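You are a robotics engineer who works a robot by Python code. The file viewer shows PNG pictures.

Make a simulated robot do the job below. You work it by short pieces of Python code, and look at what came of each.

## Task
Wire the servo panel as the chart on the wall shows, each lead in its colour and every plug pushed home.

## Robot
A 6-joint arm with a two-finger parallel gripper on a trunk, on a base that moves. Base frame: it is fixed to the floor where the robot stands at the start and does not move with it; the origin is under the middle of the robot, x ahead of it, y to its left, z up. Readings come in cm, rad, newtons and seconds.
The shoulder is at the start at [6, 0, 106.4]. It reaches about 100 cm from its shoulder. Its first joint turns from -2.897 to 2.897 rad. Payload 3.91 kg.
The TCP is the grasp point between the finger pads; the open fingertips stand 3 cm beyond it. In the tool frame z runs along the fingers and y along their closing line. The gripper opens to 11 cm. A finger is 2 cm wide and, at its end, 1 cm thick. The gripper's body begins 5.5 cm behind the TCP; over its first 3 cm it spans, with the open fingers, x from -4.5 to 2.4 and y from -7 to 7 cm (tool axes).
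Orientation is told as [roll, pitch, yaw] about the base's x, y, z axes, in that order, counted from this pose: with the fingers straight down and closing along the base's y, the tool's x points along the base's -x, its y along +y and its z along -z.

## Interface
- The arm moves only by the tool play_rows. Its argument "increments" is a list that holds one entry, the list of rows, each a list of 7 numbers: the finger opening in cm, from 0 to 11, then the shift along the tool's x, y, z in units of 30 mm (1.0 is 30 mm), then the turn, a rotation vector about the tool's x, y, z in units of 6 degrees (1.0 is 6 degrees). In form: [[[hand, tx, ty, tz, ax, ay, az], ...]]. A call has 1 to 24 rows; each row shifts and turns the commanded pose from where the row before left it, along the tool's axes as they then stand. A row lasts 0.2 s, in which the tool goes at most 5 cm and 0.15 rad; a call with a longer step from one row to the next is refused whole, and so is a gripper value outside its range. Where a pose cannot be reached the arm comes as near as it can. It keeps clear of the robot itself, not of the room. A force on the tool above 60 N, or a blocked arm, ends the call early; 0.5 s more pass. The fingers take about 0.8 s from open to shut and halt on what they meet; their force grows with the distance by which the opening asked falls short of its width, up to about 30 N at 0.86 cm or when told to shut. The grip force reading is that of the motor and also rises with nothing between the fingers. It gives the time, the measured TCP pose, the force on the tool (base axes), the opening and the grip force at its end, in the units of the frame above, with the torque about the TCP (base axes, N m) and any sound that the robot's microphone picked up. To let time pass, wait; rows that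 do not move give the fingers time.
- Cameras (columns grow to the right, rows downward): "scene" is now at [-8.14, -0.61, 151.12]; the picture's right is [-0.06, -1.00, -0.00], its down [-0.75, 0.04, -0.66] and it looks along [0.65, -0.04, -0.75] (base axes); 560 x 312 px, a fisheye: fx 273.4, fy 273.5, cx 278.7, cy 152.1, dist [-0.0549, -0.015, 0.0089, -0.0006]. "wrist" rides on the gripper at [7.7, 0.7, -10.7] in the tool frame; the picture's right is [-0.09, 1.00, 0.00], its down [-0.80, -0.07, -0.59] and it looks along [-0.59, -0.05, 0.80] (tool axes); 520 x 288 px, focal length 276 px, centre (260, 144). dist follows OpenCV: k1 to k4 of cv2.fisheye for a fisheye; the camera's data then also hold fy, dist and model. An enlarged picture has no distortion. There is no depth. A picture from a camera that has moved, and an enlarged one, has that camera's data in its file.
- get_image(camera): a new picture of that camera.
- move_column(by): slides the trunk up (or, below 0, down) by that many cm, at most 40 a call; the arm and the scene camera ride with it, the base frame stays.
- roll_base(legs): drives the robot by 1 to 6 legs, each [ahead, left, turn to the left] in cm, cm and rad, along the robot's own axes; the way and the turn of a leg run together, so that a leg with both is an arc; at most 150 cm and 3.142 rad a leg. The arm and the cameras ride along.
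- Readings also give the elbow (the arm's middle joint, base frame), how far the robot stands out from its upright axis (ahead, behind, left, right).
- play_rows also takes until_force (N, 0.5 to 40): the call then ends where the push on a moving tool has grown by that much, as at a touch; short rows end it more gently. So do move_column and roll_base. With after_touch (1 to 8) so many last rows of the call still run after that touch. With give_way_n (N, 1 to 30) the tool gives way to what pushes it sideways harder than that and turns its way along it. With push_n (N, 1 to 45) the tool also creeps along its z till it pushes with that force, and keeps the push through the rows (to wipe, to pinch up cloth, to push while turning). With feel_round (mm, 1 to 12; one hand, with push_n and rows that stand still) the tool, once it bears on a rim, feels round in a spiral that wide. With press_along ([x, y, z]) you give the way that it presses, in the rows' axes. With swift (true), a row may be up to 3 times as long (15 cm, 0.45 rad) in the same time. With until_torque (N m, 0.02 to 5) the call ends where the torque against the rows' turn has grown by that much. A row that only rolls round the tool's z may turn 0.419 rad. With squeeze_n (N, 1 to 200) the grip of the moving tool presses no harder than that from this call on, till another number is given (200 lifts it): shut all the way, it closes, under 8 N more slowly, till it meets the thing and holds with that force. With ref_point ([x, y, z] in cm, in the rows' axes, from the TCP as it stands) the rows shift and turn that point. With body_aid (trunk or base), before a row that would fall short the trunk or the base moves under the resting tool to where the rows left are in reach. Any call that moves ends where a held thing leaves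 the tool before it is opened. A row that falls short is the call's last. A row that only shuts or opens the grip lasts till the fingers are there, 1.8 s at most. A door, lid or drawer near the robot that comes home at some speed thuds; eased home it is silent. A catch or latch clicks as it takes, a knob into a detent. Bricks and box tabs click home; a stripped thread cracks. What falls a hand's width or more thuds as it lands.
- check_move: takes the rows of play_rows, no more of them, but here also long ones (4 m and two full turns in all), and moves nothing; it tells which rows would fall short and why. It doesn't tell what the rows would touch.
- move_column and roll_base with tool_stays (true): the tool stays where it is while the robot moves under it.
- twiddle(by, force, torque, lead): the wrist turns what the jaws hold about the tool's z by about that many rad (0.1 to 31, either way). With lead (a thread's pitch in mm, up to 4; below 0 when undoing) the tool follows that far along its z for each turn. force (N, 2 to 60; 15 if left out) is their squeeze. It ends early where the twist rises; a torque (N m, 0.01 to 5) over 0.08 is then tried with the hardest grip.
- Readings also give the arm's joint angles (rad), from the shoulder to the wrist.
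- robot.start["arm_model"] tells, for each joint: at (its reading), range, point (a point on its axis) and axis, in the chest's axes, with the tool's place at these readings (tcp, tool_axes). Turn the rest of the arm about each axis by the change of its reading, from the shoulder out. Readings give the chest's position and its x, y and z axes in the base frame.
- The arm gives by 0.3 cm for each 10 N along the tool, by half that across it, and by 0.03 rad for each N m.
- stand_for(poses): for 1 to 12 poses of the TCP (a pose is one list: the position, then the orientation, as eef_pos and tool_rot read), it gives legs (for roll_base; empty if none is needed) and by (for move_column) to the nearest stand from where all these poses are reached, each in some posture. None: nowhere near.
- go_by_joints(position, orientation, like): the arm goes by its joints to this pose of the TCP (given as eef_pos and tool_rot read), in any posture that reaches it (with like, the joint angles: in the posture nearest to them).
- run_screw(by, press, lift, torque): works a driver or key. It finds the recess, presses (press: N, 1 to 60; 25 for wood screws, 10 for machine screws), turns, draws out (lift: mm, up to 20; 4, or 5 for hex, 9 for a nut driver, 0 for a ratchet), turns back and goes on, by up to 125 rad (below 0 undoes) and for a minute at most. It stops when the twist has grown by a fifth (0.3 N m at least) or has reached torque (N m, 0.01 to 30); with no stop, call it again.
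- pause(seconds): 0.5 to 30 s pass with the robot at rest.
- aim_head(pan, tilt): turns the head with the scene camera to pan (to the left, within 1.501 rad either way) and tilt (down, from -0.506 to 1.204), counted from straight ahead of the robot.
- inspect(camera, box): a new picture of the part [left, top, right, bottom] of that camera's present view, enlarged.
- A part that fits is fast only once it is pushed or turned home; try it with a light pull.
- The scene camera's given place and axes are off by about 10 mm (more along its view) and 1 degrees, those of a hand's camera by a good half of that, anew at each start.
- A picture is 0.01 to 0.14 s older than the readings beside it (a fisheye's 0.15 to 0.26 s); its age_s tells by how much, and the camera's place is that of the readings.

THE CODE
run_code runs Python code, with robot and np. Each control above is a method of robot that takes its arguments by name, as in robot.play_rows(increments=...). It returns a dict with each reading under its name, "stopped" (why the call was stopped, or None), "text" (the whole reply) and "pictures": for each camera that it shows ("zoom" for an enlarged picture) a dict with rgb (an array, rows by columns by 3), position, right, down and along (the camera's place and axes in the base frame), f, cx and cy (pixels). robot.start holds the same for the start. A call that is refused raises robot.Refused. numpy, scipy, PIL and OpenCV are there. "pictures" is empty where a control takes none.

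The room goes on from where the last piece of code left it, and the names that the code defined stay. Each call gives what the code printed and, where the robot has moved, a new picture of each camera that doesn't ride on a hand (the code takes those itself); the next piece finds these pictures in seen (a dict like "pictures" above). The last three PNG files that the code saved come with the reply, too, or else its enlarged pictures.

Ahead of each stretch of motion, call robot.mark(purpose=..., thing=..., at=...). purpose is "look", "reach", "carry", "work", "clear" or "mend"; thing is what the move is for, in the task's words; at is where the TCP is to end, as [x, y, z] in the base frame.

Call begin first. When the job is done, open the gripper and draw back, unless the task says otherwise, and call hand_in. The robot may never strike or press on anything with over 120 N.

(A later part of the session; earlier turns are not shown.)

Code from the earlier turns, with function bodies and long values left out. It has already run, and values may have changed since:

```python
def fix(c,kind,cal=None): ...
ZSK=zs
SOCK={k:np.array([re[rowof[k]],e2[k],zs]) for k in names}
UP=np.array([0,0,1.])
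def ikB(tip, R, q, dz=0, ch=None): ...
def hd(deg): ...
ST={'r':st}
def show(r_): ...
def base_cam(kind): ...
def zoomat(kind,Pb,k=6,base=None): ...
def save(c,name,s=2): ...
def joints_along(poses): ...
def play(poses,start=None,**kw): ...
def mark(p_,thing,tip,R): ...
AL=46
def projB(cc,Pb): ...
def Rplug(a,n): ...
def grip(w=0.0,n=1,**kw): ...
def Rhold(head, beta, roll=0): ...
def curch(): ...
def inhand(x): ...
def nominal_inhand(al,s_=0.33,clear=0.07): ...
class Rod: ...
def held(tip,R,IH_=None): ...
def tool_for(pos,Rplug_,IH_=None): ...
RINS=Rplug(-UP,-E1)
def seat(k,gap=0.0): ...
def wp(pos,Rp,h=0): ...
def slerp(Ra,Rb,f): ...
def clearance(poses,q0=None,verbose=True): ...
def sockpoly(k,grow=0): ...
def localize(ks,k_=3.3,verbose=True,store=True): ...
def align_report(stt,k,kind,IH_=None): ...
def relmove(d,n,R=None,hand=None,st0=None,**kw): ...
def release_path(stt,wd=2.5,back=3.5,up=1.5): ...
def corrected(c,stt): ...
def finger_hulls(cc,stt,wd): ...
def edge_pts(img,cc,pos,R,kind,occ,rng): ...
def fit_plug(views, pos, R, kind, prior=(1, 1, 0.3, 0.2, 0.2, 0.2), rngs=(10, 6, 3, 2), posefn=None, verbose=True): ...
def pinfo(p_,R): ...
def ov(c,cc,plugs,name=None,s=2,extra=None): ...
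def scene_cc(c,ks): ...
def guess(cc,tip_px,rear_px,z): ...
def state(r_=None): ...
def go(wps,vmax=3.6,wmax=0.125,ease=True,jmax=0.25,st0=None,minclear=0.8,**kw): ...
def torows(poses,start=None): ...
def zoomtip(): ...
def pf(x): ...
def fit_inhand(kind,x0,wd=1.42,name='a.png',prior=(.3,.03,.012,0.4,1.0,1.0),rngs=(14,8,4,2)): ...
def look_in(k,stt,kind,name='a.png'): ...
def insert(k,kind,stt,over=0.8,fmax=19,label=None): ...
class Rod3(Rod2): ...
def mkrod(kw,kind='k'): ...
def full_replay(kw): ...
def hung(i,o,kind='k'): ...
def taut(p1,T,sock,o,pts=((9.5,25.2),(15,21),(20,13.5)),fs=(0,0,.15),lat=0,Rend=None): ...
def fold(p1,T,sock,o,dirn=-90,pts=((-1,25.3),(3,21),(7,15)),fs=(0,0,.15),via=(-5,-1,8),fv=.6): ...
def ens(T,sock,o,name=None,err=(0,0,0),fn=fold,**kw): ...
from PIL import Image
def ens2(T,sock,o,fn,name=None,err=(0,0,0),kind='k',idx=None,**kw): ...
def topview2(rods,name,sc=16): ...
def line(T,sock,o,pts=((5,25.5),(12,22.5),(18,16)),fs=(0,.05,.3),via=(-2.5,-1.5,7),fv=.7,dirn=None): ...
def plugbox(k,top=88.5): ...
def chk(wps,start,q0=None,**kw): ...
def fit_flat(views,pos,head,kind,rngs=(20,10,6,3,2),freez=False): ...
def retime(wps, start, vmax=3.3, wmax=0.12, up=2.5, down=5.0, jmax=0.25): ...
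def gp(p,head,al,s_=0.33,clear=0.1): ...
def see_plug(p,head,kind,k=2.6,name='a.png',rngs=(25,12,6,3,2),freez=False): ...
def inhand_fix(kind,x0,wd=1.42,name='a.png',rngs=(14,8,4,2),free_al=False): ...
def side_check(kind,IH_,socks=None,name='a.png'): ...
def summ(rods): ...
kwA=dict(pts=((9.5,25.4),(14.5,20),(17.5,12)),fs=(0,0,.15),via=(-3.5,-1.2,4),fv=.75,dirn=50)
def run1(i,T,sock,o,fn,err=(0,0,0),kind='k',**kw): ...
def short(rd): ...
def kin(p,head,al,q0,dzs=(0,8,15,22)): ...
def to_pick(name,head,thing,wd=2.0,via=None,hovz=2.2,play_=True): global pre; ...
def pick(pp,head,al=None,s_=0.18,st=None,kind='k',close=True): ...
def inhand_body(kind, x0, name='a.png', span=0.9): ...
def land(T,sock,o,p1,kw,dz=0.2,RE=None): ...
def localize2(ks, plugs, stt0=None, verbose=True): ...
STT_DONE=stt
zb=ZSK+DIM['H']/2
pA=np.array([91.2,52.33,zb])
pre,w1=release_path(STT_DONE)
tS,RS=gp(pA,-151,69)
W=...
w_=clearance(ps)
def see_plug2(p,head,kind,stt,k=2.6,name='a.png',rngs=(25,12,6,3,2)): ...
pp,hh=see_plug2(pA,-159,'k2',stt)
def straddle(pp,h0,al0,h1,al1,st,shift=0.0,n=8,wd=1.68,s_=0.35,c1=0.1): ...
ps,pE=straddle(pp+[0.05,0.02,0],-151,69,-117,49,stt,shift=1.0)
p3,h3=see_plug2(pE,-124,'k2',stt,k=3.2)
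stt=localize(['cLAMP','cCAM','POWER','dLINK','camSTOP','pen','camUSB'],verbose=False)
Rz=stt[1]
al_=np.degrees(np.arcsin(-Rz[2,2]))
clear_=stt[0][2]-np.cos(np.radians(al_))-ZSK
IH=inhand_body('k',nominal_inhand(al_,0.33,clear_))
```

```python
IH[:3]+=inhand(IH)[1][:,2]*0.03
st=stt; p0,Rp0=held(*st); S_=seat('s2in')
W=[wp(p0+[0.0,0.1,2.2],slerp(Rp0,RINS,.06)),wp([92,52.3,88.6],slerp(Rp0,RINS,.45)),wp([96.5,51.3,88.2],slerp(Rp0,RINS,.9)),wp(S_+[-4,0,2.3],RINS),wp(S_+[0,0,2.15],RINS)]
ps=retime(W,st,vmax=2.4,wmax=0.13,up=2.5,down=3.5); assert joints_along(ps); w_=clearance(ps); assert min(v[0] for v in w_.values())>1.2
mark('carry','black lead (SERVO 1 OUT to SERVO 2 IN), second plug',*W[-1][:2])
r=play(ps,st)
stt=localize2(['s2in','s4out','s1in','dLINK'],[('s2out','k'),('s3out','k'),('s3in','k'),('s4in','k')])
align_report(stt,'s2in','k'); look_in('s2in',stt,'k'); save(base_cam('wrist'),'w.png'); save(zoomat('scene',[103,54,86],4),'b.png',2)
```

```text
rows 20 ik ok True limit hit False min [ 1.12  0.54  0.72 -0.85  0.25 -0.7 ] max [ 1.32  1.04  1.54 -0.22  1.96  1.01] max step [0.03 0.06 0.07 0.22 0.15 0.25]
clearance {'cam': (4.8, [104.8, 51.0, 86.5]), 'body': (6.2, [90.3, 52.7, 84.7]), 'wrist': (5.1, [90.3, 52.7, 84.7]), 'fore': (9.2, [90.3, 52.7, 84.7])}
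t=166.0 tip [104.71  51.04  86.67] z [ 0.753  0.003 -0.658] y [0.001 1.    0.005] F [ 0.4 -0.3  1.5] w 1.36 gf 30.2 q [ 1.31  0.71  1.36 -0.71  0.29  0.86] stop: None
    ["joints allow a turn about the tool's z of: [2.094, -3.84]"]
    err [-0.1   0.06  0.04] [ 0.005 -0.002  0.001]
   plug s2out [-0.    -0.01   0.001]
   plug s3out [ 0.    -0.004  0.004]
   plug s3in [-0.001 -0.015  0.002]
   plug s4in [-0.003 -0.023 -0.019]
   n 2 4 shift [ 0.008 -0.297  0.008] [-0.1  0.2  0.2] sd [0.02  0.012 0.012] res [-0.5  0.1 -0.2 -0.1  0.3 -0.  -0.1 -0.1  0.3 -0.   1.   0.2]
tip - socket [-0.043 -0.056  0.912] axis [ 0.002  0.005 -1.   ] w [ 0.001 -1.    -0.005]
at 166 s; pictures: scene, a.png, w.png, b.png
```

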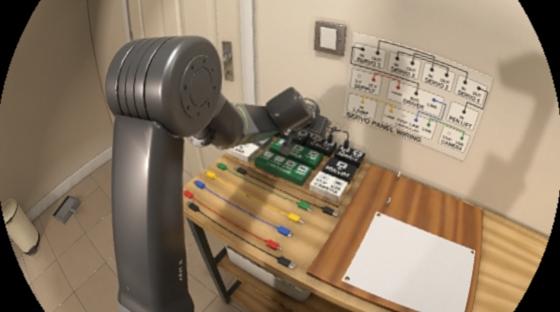

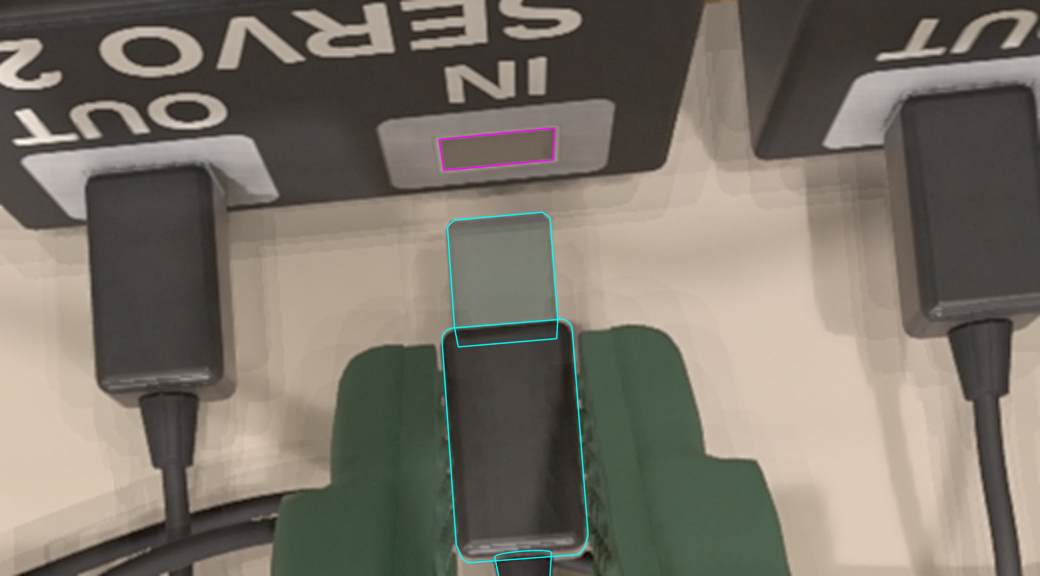

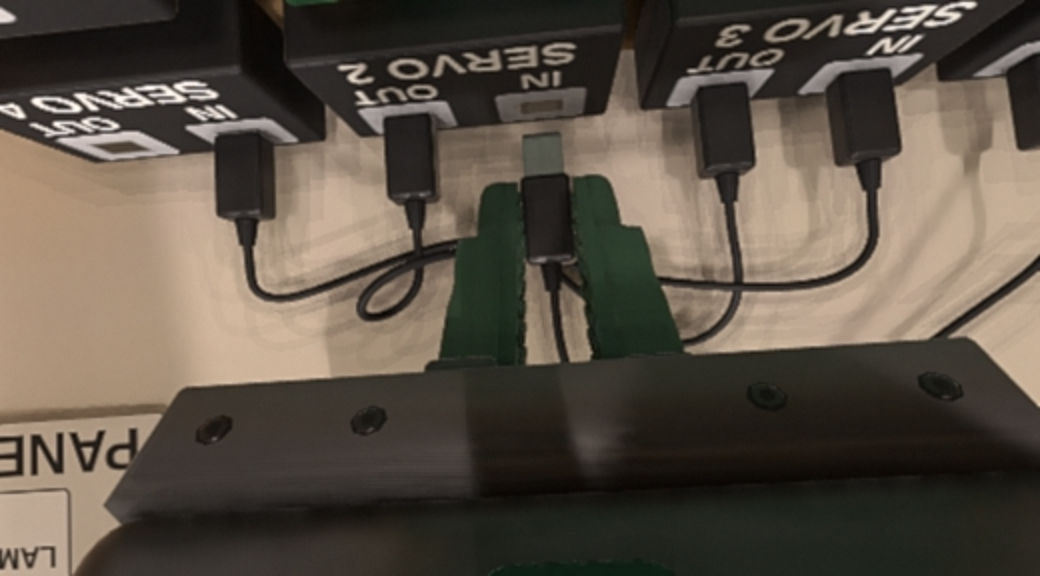

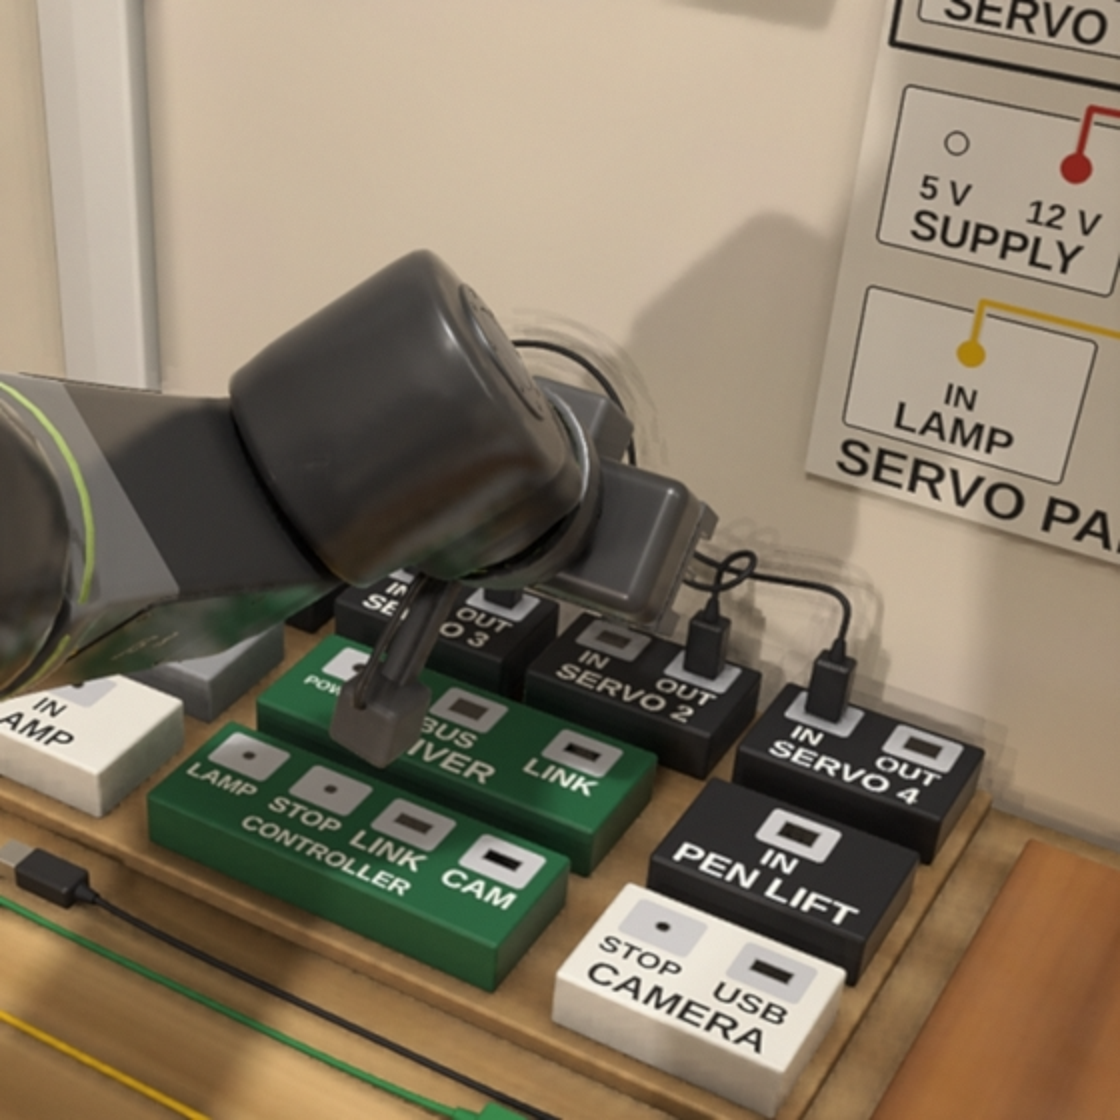

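```python
r=insert('s2in','k',stt,label='black lead, plug into SERVO 2 IN')
stt=localize2(['s4out'],[('s2out','k'),('s3out','k'),('s3in','k'),('s4in','k')],verbose=False)
align_report(stt,'s2in','k'); look_in('s2in',stt,'k'); save(base_cam('wrist'),'w.png')
```

```text
tip - socket [-0.043 -0.056  0.912] axis [ 0.002  0.005 -1.   ] w [ 0.001 -1.    -0.005]
t=169.2 tip [104.7   51.09  84.44] z [ 0.756  0.003 -0.655] y [0.001 1.    0.006] F [ 1.  -0.6  1.9] w 1.36 gf 29.9 q [ 1.33  0.74  1.41 -0.89  0.23  1.04] stop: None
    ["joints allow a turn about the tool's z of: [1.92, -4.014]", 'heard: snap']
   n 1 4 shift [-0.078 -0.165 -0.002] [ 0.5  0.2 -1. ] sd [0.02  0.015 0.025] res [-0.3 -0.1  0.   0.6 -0.5  0.   0.2  0.   0.8  0.2]
tip - socket [ 0.014  0.041 -1.295] axis [ 0.007  0.006 -1.   ] w [ 0.001 -1.    -0.006]
at 169 s; pictures: scene, a.png, w.png
```

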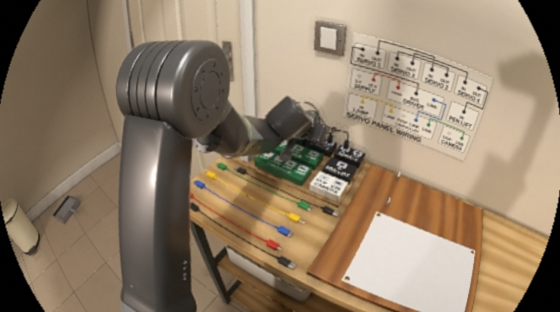

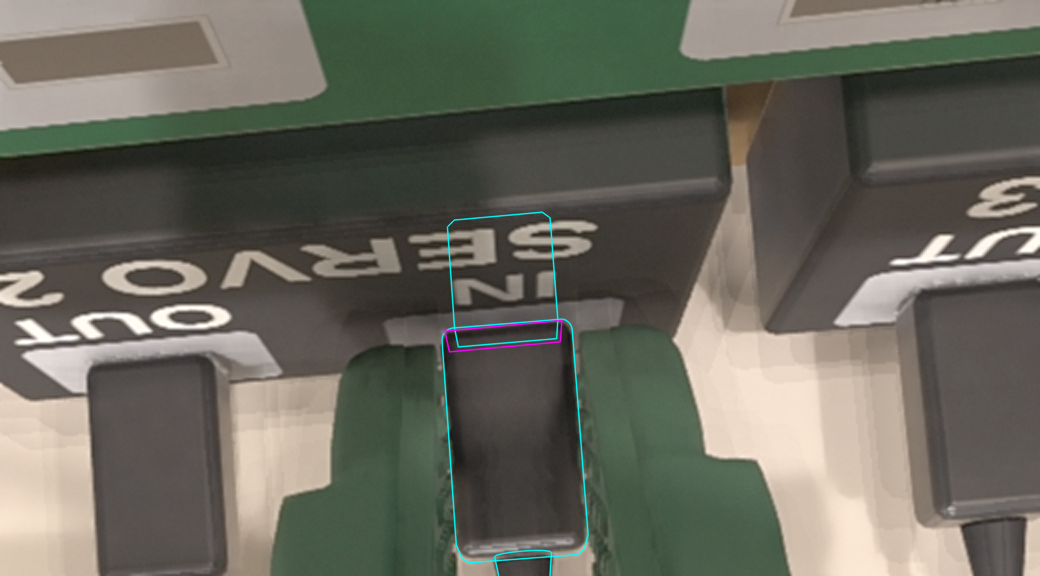

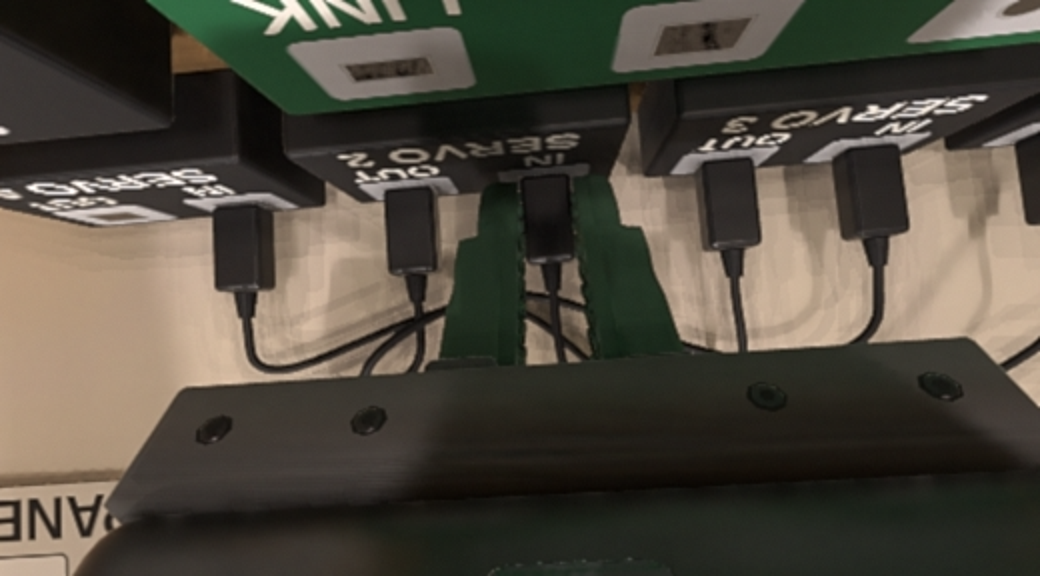

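```python
STT_DONE=stt; IH=nominal_inhand(AL,0.18,0.0)
p=to_pick('k5R',-90,'x',via=[95,46,93.5],play_=False)
g,Rg=gp(p,-90,AL,0.18,0.0); q,ok=ikB(g,Rg,np.array([1.2,.6,1.2,-1,1.2,-1.2]),0,curch()); print(q.round(2),ok); clearance([(g,Rg,2)],q)
o=(-45,-25,0); T=np.array([88.0,51.9,ZSK]); off=np.array([-3.2,3.2,-26.7]); p1=T-off
W2=[wp(p+[-0.1,1.2,4],Rhold(-90,-2)),wp([83,43.5,96],Rhold(-86,-12)),wp([83,49,105.5],Rhold(-72,-22)),wp([84,50,110.5],Rhold(-60,-25)),wp([88,49.3,112.6],Rhold(-50,-25)),wp(p1+[0,0,2],Rhold(*o))]
ps,q=chk(W2,(g,Rg),q)
kwE=dict(kwA,dirn=-47,via=(-3.5,1.2,4))
ps,q=chk([wp(p1,Rhold(*o))]+line(T,'s4out',o,**kwE)[:-1],ps[-1][:2],q)
for head,al in [(151,69),(140,58),(132,50),(127,46),(124,43)]: kin(np.array([90.6,50.3,zb]),head,al,[1.2,1.03,0.84,0.69,1.59,1.1])
```

```text
rows 24 ik ok True limit hit False min [ 1.26  0.53  1.17 -0.91  0.22 -0.93] max [ 1.33  0.75  1.51 -0.22  1.4   1.05] max step [0.02 0.07 0.07 0.17 0.14 0.25]
clearance {'cam': (2.2, [104.8, 51.1, 84.1]), 'body': (4.1, [83.3, 37.0, 83.0]), 'wrist': (7.3, [104.8, 51.1, 84.1]), 'fore': (7.3, [104.8, 51.1, 84.1])}
[ 1.27  0.71  1.53 -0.77  1.28 -0.89] True
clearance {'cam': (11.7, [83.3, 36.5, 80.7]), 'body': (1.8, [83.3, 36.5, 80.7]), 'wrist': (5.5, [83.3, 36.5, 80.7]), 'fore': (8.3, [83.3, 36.5, 80.7])}
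rows 13 ok True min [ 0.94  0.41  1.32 -1.24  1.26 -1.5 ] max [ 1.26  0.69  1.51 -0.76  1.73 -0.91] end [ 1.05  0.43  1.32 -1.24  1.26 -1.5 ]
clearance {'cam': (13.3, [83.2, 37.0, 82.3]), 'body': (3.4, [83.2, 37.0, 82.3]), 'wrist': (6.9, [83.2, 37.0, 82.3]), 'fore': (9.4, [83.2, 37.0, 82.3])}
rows 27 ok True min [ 1.06  0.43  1.23 -1.37  0.39 -1.45] max [ 1.52  0.7   1.39 -0.08  1.24  0.11] end [ 1.52  0.7   1.25 -0.08  0.39  0.11]
clearance {'cam': (5.6, [104.9, 37.8, 86.6]), 'body': (5.8, [100.7, 38.9, 91.3]), 'wrist': (10.3, [104.9, 37.8, 86.6]), 'fore': (13.2, [100.1, 38.9, 94.7])}
[90.6 50.3] 151 69 [0.77 0.23 1.76] [0.87 0.22 1.6 ] [0.92 0.22 1.47] [0.93 0.23 1.36] 5.2
[90.6 50.3] 140 58 [0.68 0.41 1.9 ] [0.77 0.39 1.75] [0.81 0.39 1.63] [0.81 0.39 1.53] 3.1
[90.6 50.3] 132 50 [0.65 0.56 1.94] [0.73 0.53 1.8 ] [0.76 0.52 1.7 ] [0.76 0.52 1.61] 2.5
[90.6 50.3] 127 46 [0.67 0.64 1.93] [0.74 0.61 1.81] [0.77 0.6  1.71] [0.76 0.6  1.63] 2.5
[90.6 50.3] 124 43 [0.68 0.7  1.93] [0.74 0.67 1.81] [0.77 0.66 1.72] [0.75 0.65 1.64] 2.5
at 169 s; pictures: none, as the robot has not moved
```

```python
p=to_pick('k5R',-90,'black lead (SERVO 4 OUT to PEN LIFT IN), first plug',via=[95,46,93.5])
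stt=localize(['camUSB','camSTOP','pen'],verbose=True)
pp,hh=see_plug2(p,-90,'k2',stt,k=3,rngs=(16,10,6,3,2)); save(base_cam('wrist'),'w.png')
save(zoomat('scene',[103,54,86],4),'b.png',2)
```

```text
rows 24 ik ok True limit hit False min [ 1.26  0.53  1.17 -0.91  0.22 -0.93] max [ 1.33  0.75  1.51 -0.22  1.4   1.05] max step [0.02 0.07 0.07 0.17 0.14 0.25]
clearance {'cam': (2.2, [104.8, 51.1, 84.1]), 'body': (4.1, [83.3, 37.0, 83.0]), 'wrist': (7.3, [104.8, 51.1, 84.1]), 'fore': (7.3, [104.8, 51.1, 84.1])}
t=174.2 tip [83.16 36.9  83.11] z [ 0.003 -0.696 -0.718] y [-1.    -0.001 -0.003] F [-0.   0.2  0.4] w 1.95 gf 0.1 q [ 1.25  0.68  1.51 -0.75  1.33 -0.93] stop: None
    ["joints allow a turn about the tool's z of: [3.84, -2.094]"]
    err [-0.16 -0.04  0.12] [-0.001 -0.001  0.   ]
   camUSB [0.5 3.3] 1.05 
   camSTOP not found
   pen [-0.9  3.3] 1.0 
   shift [ 0.022 -0.068 -0.024] [-0.2  0.8  0.5] sd [0.027 0.023 0.059] res [-0.1 -0.2  0.1  0.1]
fit n [94] rms 0.46 pos [83.23 36.78 80.5 ] head -89.7 pitch -0.0 roll -0.0
at 174 s; pictures: scene, a.png, w.png, b.png
```

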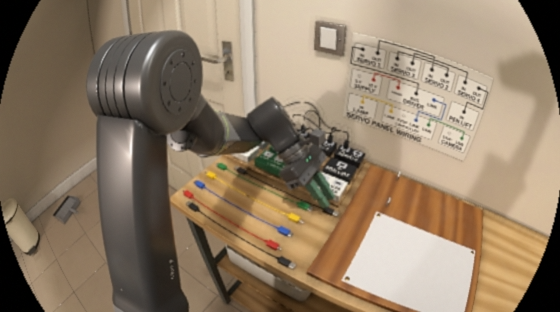

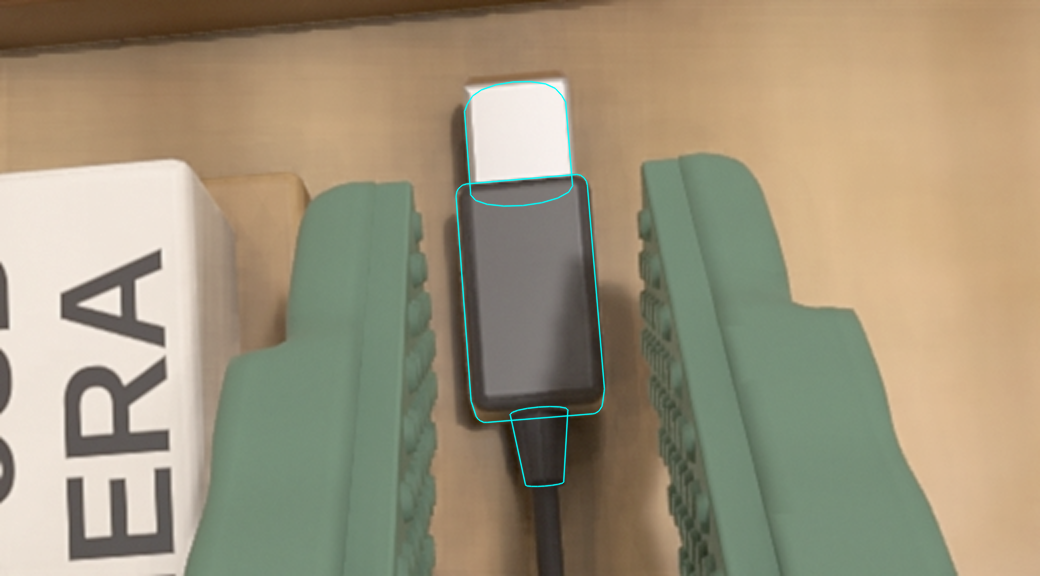

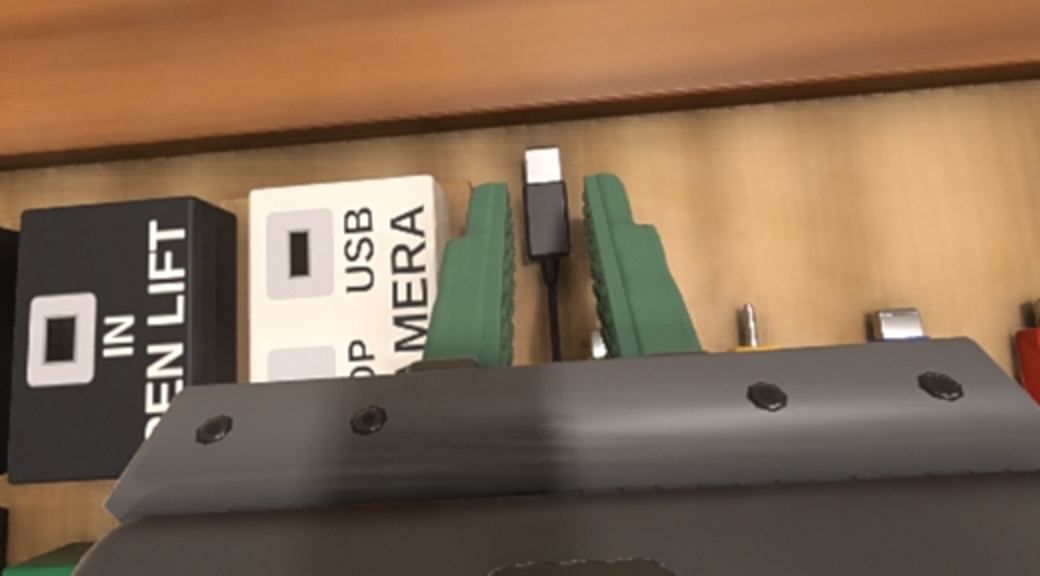

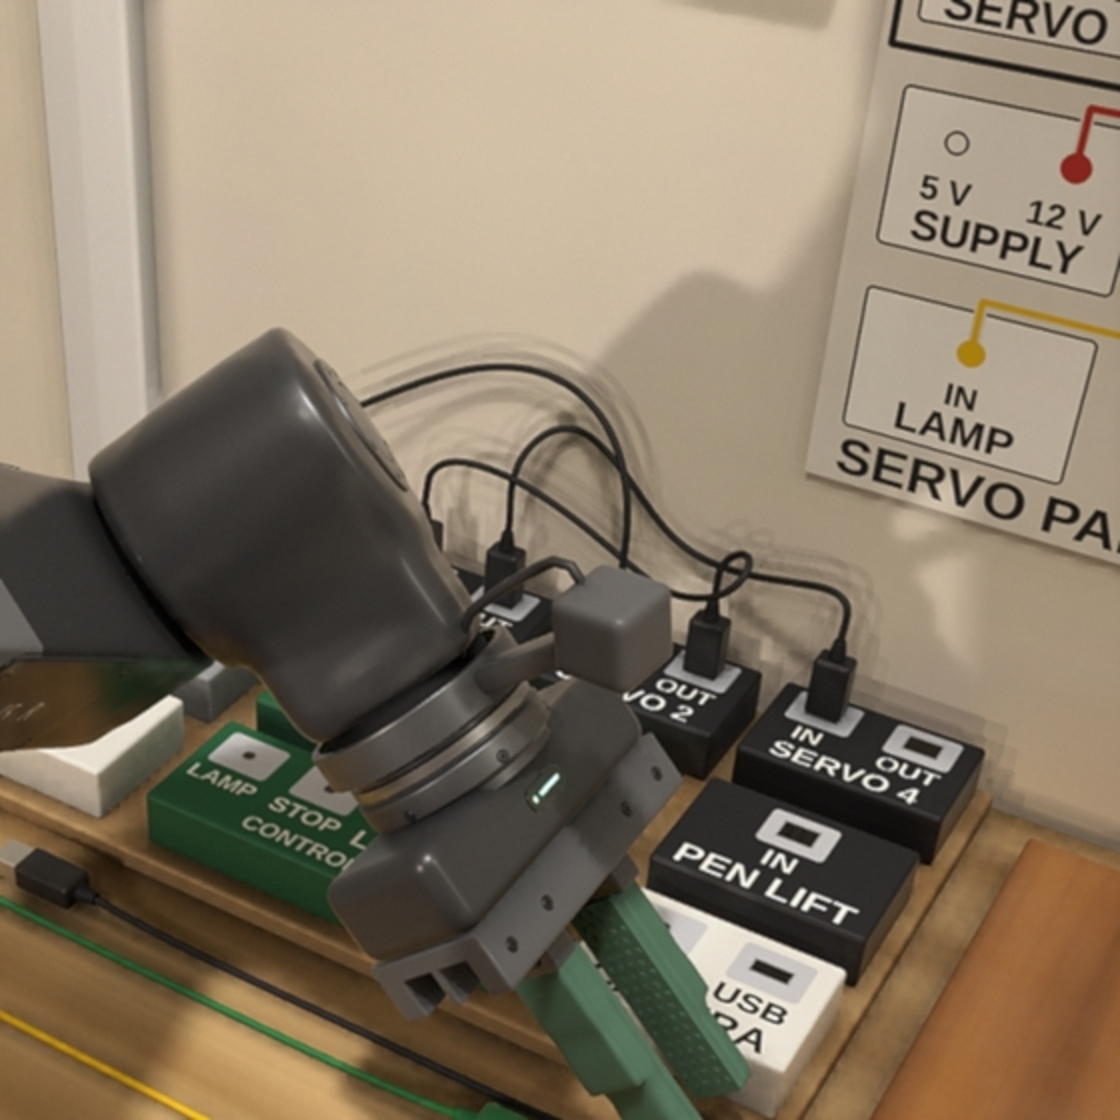

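```python
ok=pick(pp+[-0.06,0,0],-90,st=stt)
if ok: IH=inhand_body('k',nominal_inhand(AL,0.18,-0.01))
```

```text
rows 10 ik ok True limit hit False min [ 1.25  0.68  1.51 -0.77  1.27 -0.93] max [ 1.27  0.72  1.54 -0.75  1.33 -0.89] max step [0.01 0.01 0.01 0.01 0.01 0.01]
clearance {'cam': (11.4, [83.2, 36.6, 80.3]), 'body': (1.4, [83.2, 36.6, 80.3]), 'wrist': (5.1, [83.2, 36.6, 80.3]), 'fore': (8.2, [83.2, 36.6, 80.3])}
t=176.5 tip [83.14 36.69 80.75] z [ 0.001 -0.694 -0.72 ] y [-1.     0.001 -0.002] F [-1.1 -0.7  1.1] w 1.99 gf 0.1 q [ 1.26  0.71  1.53 -0.76  1.28 -0.89] stop: stopped in row 9: the force on the tool changed by as much as was asked; the commanded pose now lies on the row's line, as far along as the tool got
    ["joints allow a turn about the tool's z of: [3.84, -2.094]", "stopped in row 9: the force on the tool changed by as much as was asked; the commanded pose now lies on the row's line, as far along as the tool got"]
    err [-0.02 -0.22  0.45] [-0.002  0.     0.001]
    height over plan 0.09
t=177.2 tip [83.15 36.63 80.78] z [-0.001 -0.694 -0.72 ] y [-1.     0.002 -0.001] F [-0.   0.1 -0.3] w 1.39 gf 30.0 q [ 1.26  0.71  1.53 -0.76  1.28 -0.89] stop: None
    ['mean force: [0.2, 0.14, 0.01]', "joints allow a turn about the tool's z of: [3.84, -2.094]"]
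in hand [-0.27  0.    2.98 46.    0.    0.  ] slid -0.03 score 201 finger corner behind face by 0.34
at 177 s; pictures: scene, a.png
```

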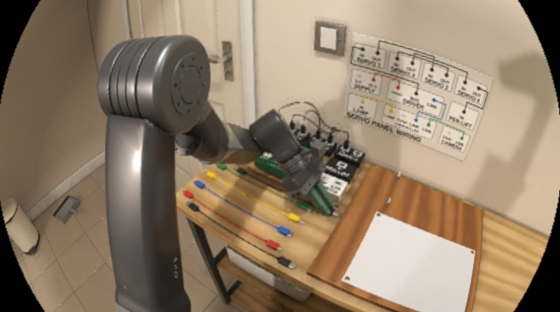

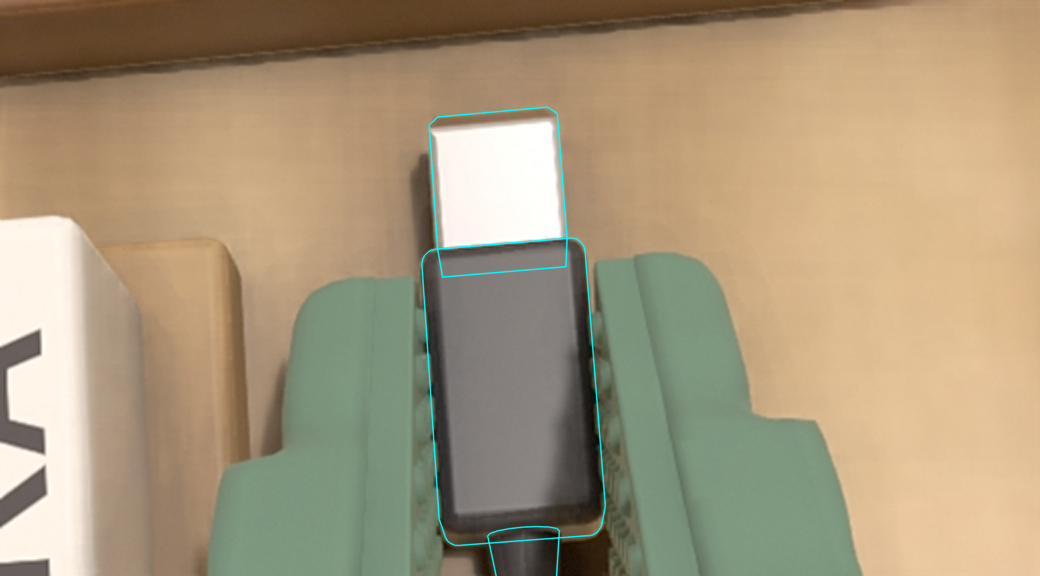

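```python
IH[:3]-=inhand(IH)[1][:,2]*0.025
st=state(); p0=held(*st)[0]
W2=[wp(p0+[-0.3,1.2,4],Rhold(-90,-2)),wp([82.7,43.5,96],Rhold(-86,-12)),wp([82.7,49.3,105.5],Rhold(-72,-22)),wp([83.8,50.2,110.6],Rhold(-60,-25)),wp([87.8,49.4,112.5],Rhold(-50,-25)),wp(p1+[0,0,2],Rhold(*o))]
ps=retime(W2,st,down=7); assert joints_along(ps); clearance(ps)
mark('carry','black lead (SERVO 4 OUT to PEN LIFT IN), first plug',*tool_for(seat('s4out')+[0,0,2],RINS))
r=play(ps,st)
c=zoomat('scene',T+[0,0,4],4); cc=fix(c,'s'); cc['cx']-=1.2; cc['cy']-=0.7
ov(c,cc,[(T+[0,0,4.5],Rplug(-UP,hd(135)),'k')],'a.png')
```

```text
rows 18 ik ok True limit hit False min [ 0.93  0.41  1.32 -1.24  1.26 -1.5 ] max [ 1.26  0.71  1.53 -0.76  1.74 -0.89] max step [0.04 0.05 0.04 0.07 0.1  0.08]
clearance {'cam': (12.4, [83.0, 36.6, 81.3]), 'body': (2.4, [83.0, 36.6, 81.3]), 'wrist': (6.1, [83.0, 36.6, 81.3]), 'fore': (8.9, [83.0, 36.6, 81.3])}
t=181.2 tip [ 91.7   48.76 112.33] z [ 0.657 -0.662 -0.361] y [-0.709 -0.705  0.002] F [-0.4 -1.  -1. ] w 1.39 gf 29.8 q [ 1.05  0.44  1.3  -1.23  1.26 -1.51] stop: None
    ["joints allow a turn about the tool's z of: [4.363, -1.396]"]
    err [0.35 0.08 0.12] [-0.002  0.003 -0.002]
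at 183 s; pictures: scene, a.png
```

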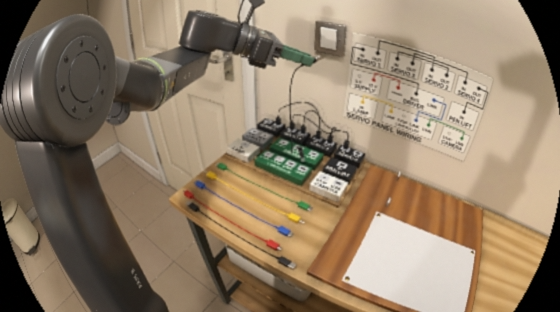

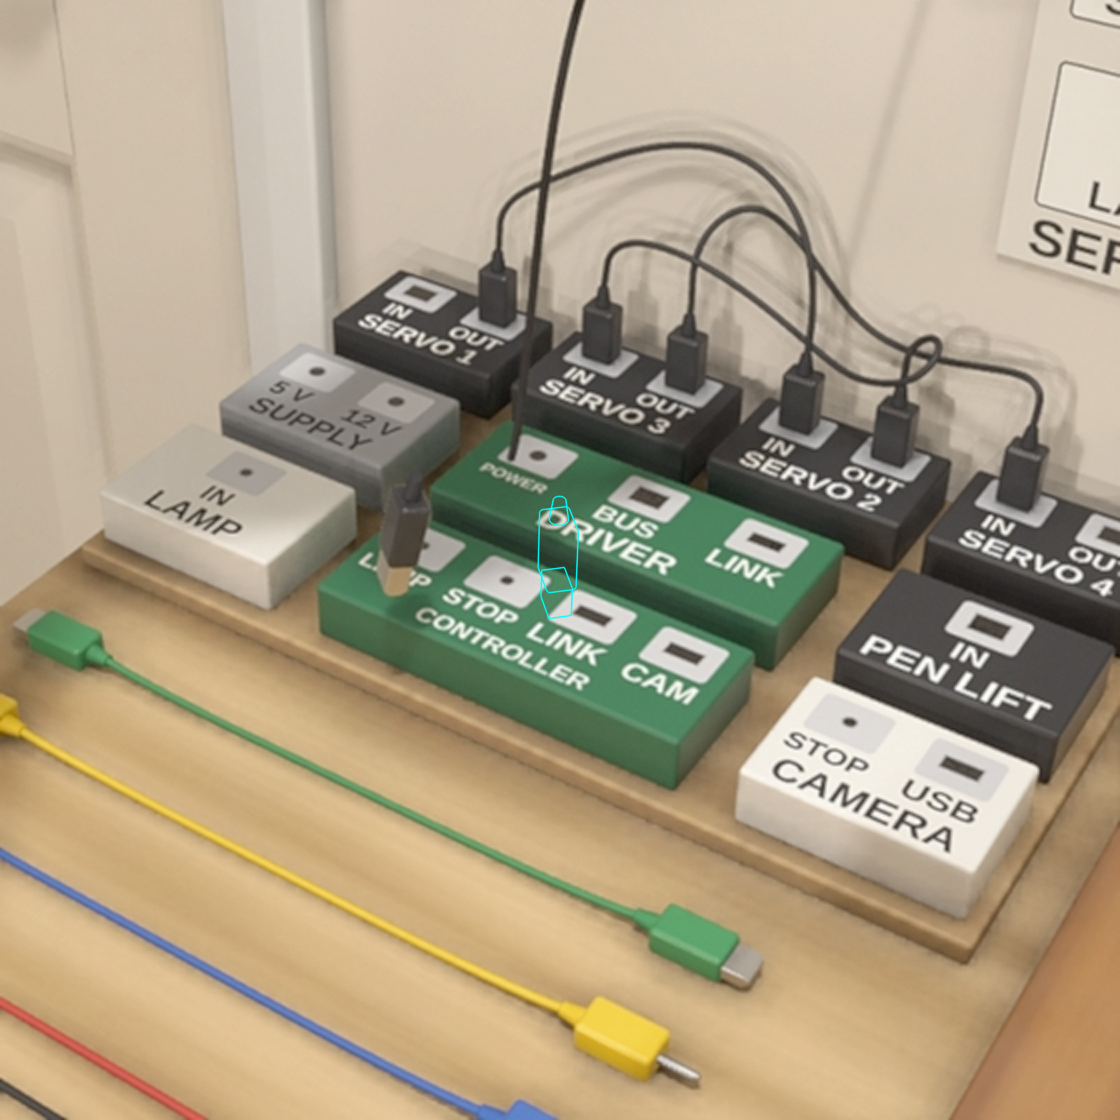

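```python
show(robot.pause(seconds=3.0))
ims=[]
for i in range(4):
    c=zoomat('scene',T+[0,0,5],5); cc=fix(c,'s'); cc['cx']-=1.5; cc['cy']-=0.8
    im=ov(c,cc,[(T+[0,0,4.5],Rplug(-UP,hd(135)),'k')],None,1); ims.append(im[60:430,140:420])
Image.fromarray(np.hstack(ims)).save('a.png')
```

```text
t=189.4 tip [ 91.7   48.76 112.34] z [ 0.658 -0.66  -0.361] y [-0.708 -0.706  0.001] F [ 0.3  0.5 -0.2] w 1.39 gf 30.0 q [ 1.05  0.44  1.3  -1.23  1.26 -1.51] stop: None
    ['mean force: [-0.12, 0.01, -0.23]']
at 190 s; pictures: scene, a.png
```

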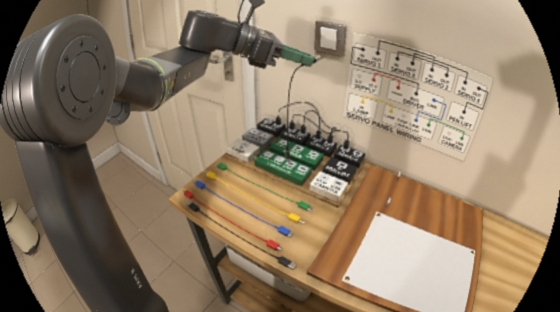

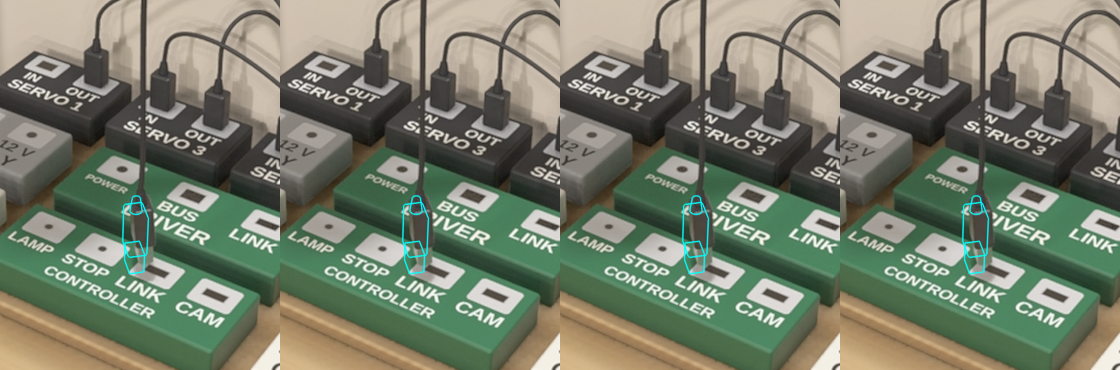

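```python
r=land(T,'s4out',o,p1,kwE)
stt=localize2(['s4out'],[('s4in','k'),('s2out','k'),('s2in','k')])
align_report(stt,'s4out','k'); look_in('s4out',stt,'k'); save(base_cam('wrist'),'w.png')
save(zoomat('scene',[95,46,84],4),'b.png',2)
```

```text
rows 30 ik ok True limit hit False min [ 1.05  0.44  1.23 -1.37  0.37 -1.51] max [ 1.53  0.71  1.39 -0.08  1.26  0.11] max step [0.05 0.04 0.04 0.07 0.06 0.11]
clearance {'cam': (5.5, [104.9, 37.8, 86.6]), 'body': (5.8, [100.8, 38.9, 90.8]), 'wrist': (10.3, [104.9, 37.8, 86.6]), 'fore': (13.2, [100.1, 38.9, 94.8])}
t=197.5 tip [104.97  38.04  86.54] z [ 0.72   0.006 -0.694] y [-0.004  1.     0.004] F [ 0.2  0.1 -0.3] w 1.39 gf 29.8 q [ 1.52  0.7   1.25 -0.07  0.38  0.1 ] stop: None
    ["joints allow a turn about the tool's z of: [2.793, -3.142]"]
    err [-0.02  0.04 -0.09] [0.004 0.002 0.008]
   plug s4in [-0.005 -0.047 -0.021]
   plug s2out [-0.003 -0.037 -0.011]
   plug s2in [-0.003 -0.012 -0.017]
   n 1 3 shift [-0.068 -0.088 -0.039] [-0.3  0.1 -1.5] sd [0.046 0.015 0.023] res [-0.5 -0.1  1.6  0.2  0.6  0.  -0.7  0.1]
tip - socket [-0.056  0.134  0.733] axis [-0.002  0.004 -1.   ] w [ 0.006 -1.    -0.004]
at 198 s; pictures: scene, a.png, w.png, b.png
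```

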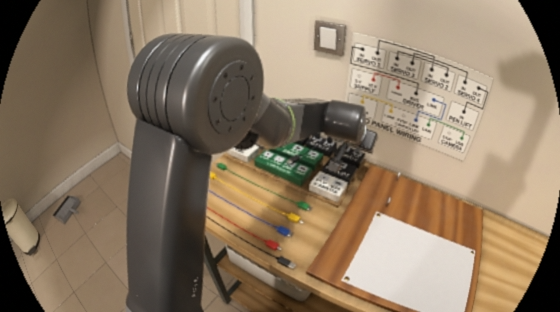

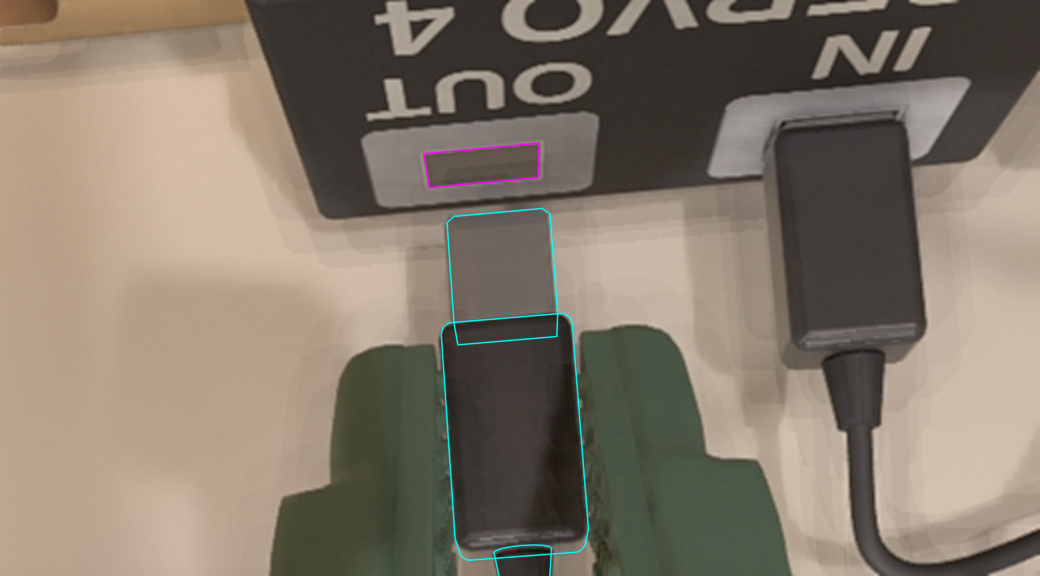

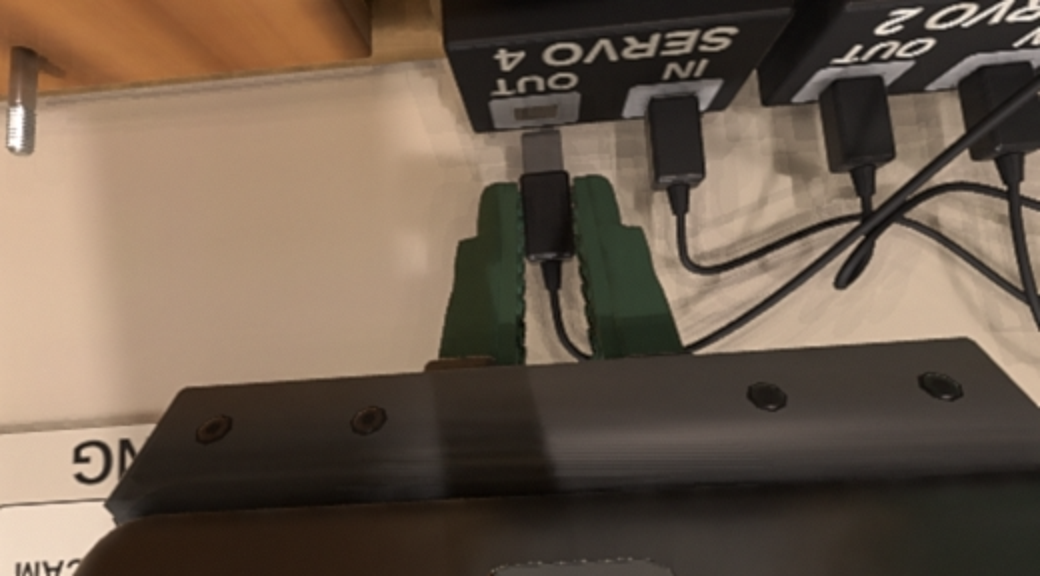

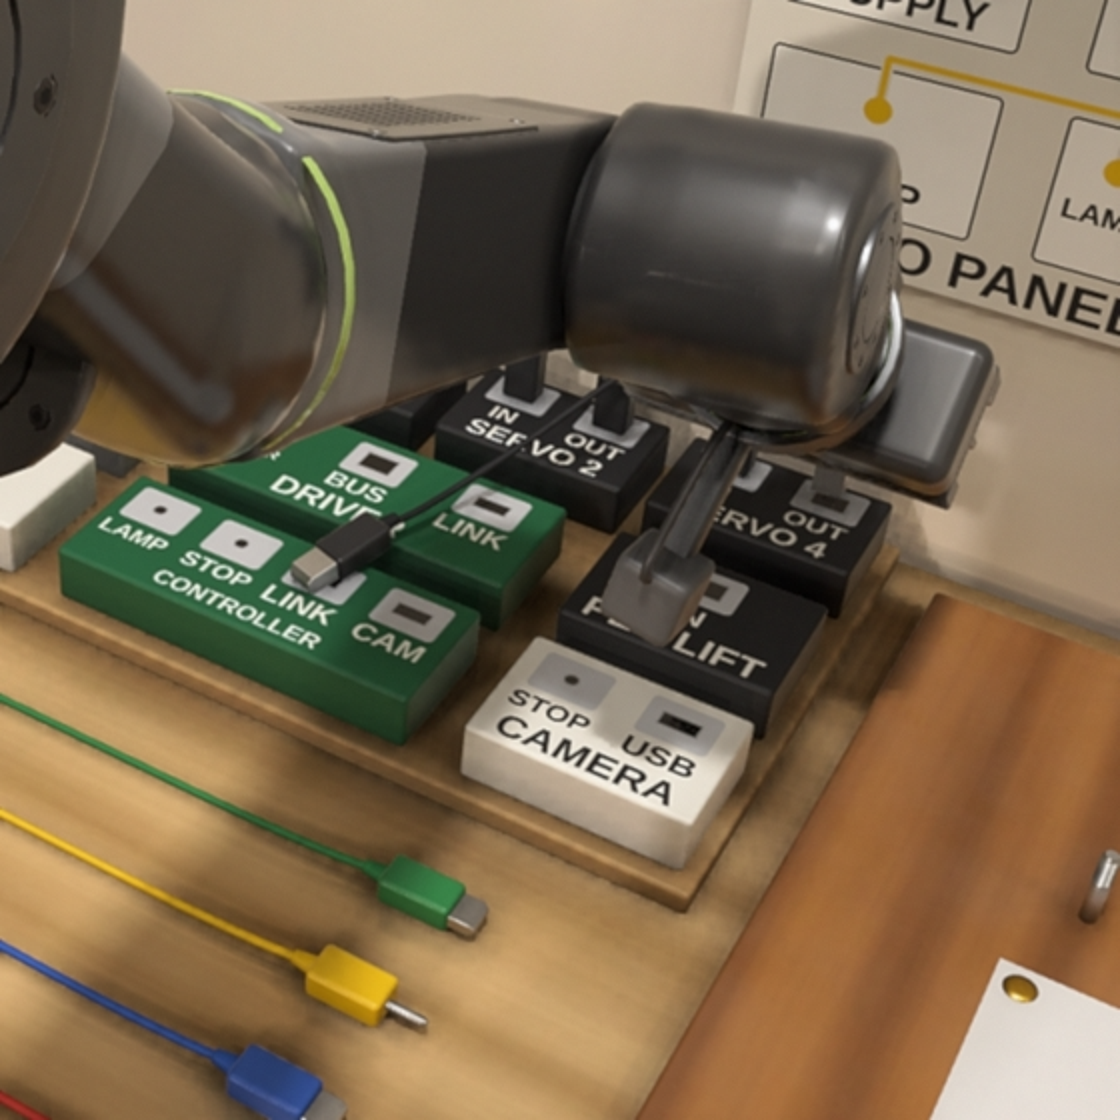

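```python
W_=base_cam('wrist'); ims=[];ims2=[]
for k in ('s4in','s2out'):
    z=zoomat('wrist',seat(k)+[0,0,-0.2],4.2,W_); c2=corrected(z,stt); u=int(projB(c2,seat(k))[0,0]*2)
    a=ov(z,c2,[(seat(k),RINS,'none')],None,2,extra=[sockpoly(k)]); b=ov(z,c2,[],None,2)
    l=int(np.clip(u-170,0,1040-340)); ims+=[b[:,l:l+300],a[:,l:l+300]]
Image.fromarray(np.hstack(ims)).save('a.png')
print({k:v.round(2).tolist() for k,v in SOCK.items()})
```

```text
{'s1in': [105.13, 69.42, 83.36], 's1out': [105.12, 65.42, 83.36], 's3in': [105.12, 60.23, 83.36], 's3out': [105.12, 56.23, 83.36], 's2in': [105.12, 51.02, 83.36], 's2out': [105.11, 47.03, 83.36], 's4in': [105.11, 41.83, 83.36], 's4out': [105.11, 37.82, 83.36], '5V': [97.63, 69.45, 83.36], '12V': [97.62, 65.44, 83.36], 'POWER': [97.62, 58.64, 83.36], 'BUS': [97.62, 53.64, 83.36], 'dLINK': [97.61, 48.64, 83.36], 'pen': [97.61, 39.84, 83.36], 'lampIN': [90.42, 67.46, 83.36], 'cLAMP': [90.42, 59.16, 83.36], 'cSTOP': [90.42, 55.46, 83.36], 'cLINK': [90.42, 51.85, 83.36], 'cCAM': [90.41, 48.15, 83.36], 'camSTOP': [90.41, 41.85, 83.36], 'camUSB': [90.41, 37.85, 83.36]}
at 198 s; pictures: a.png
```

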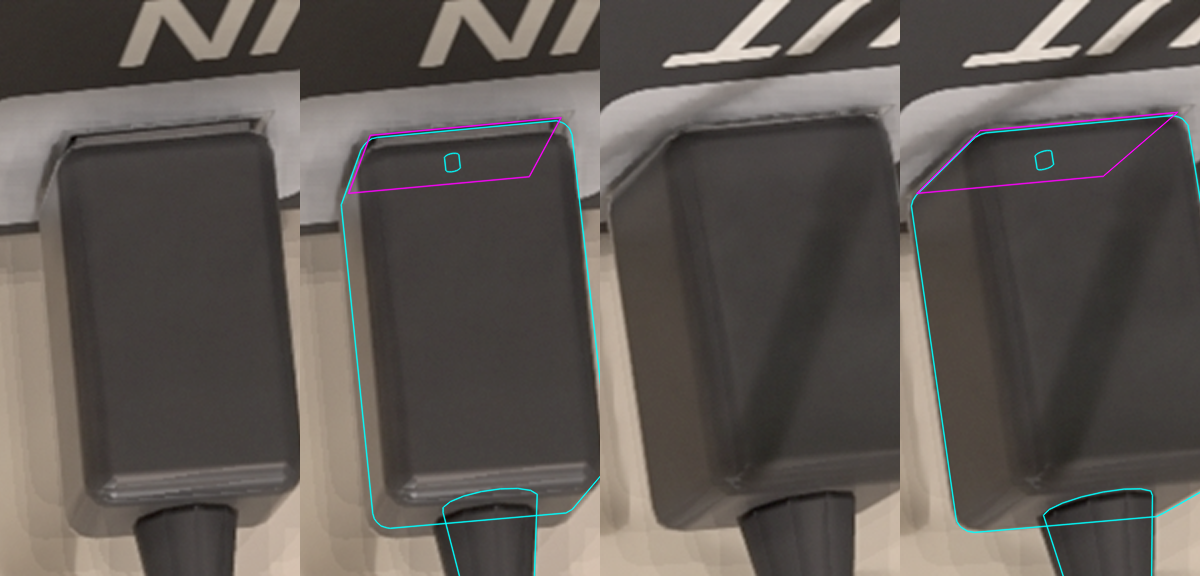

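```python
r=insert('s4out','k',stt,label='black lead, plug into SERVO 4 OUT')
stt=localize2([],[('s4in','k'),('s2out','k'),('s2in','k')]) if False else None
```

```text
tip - socket [-0.056  0.134  0.733] axis [-0.002  0.004 -1.   ] w [ 0.006 -1.    -0.004]
t=200.4 tip [104.99  37.95  84.45] z [ 0.724  0.008 -0.69 ] y [-0.005  1.     0.006] F [ 1.9 -0.3  2.6] w 1.39 gf 29.5 q [ 1.52  0.73  1.28 -0.08  0.33  0.1 ] stop: None
    ["joints allow a turn about the tool's z of: [2.793, -3.142]", 'heard: snap']
at 200 s; pictures: scene
```

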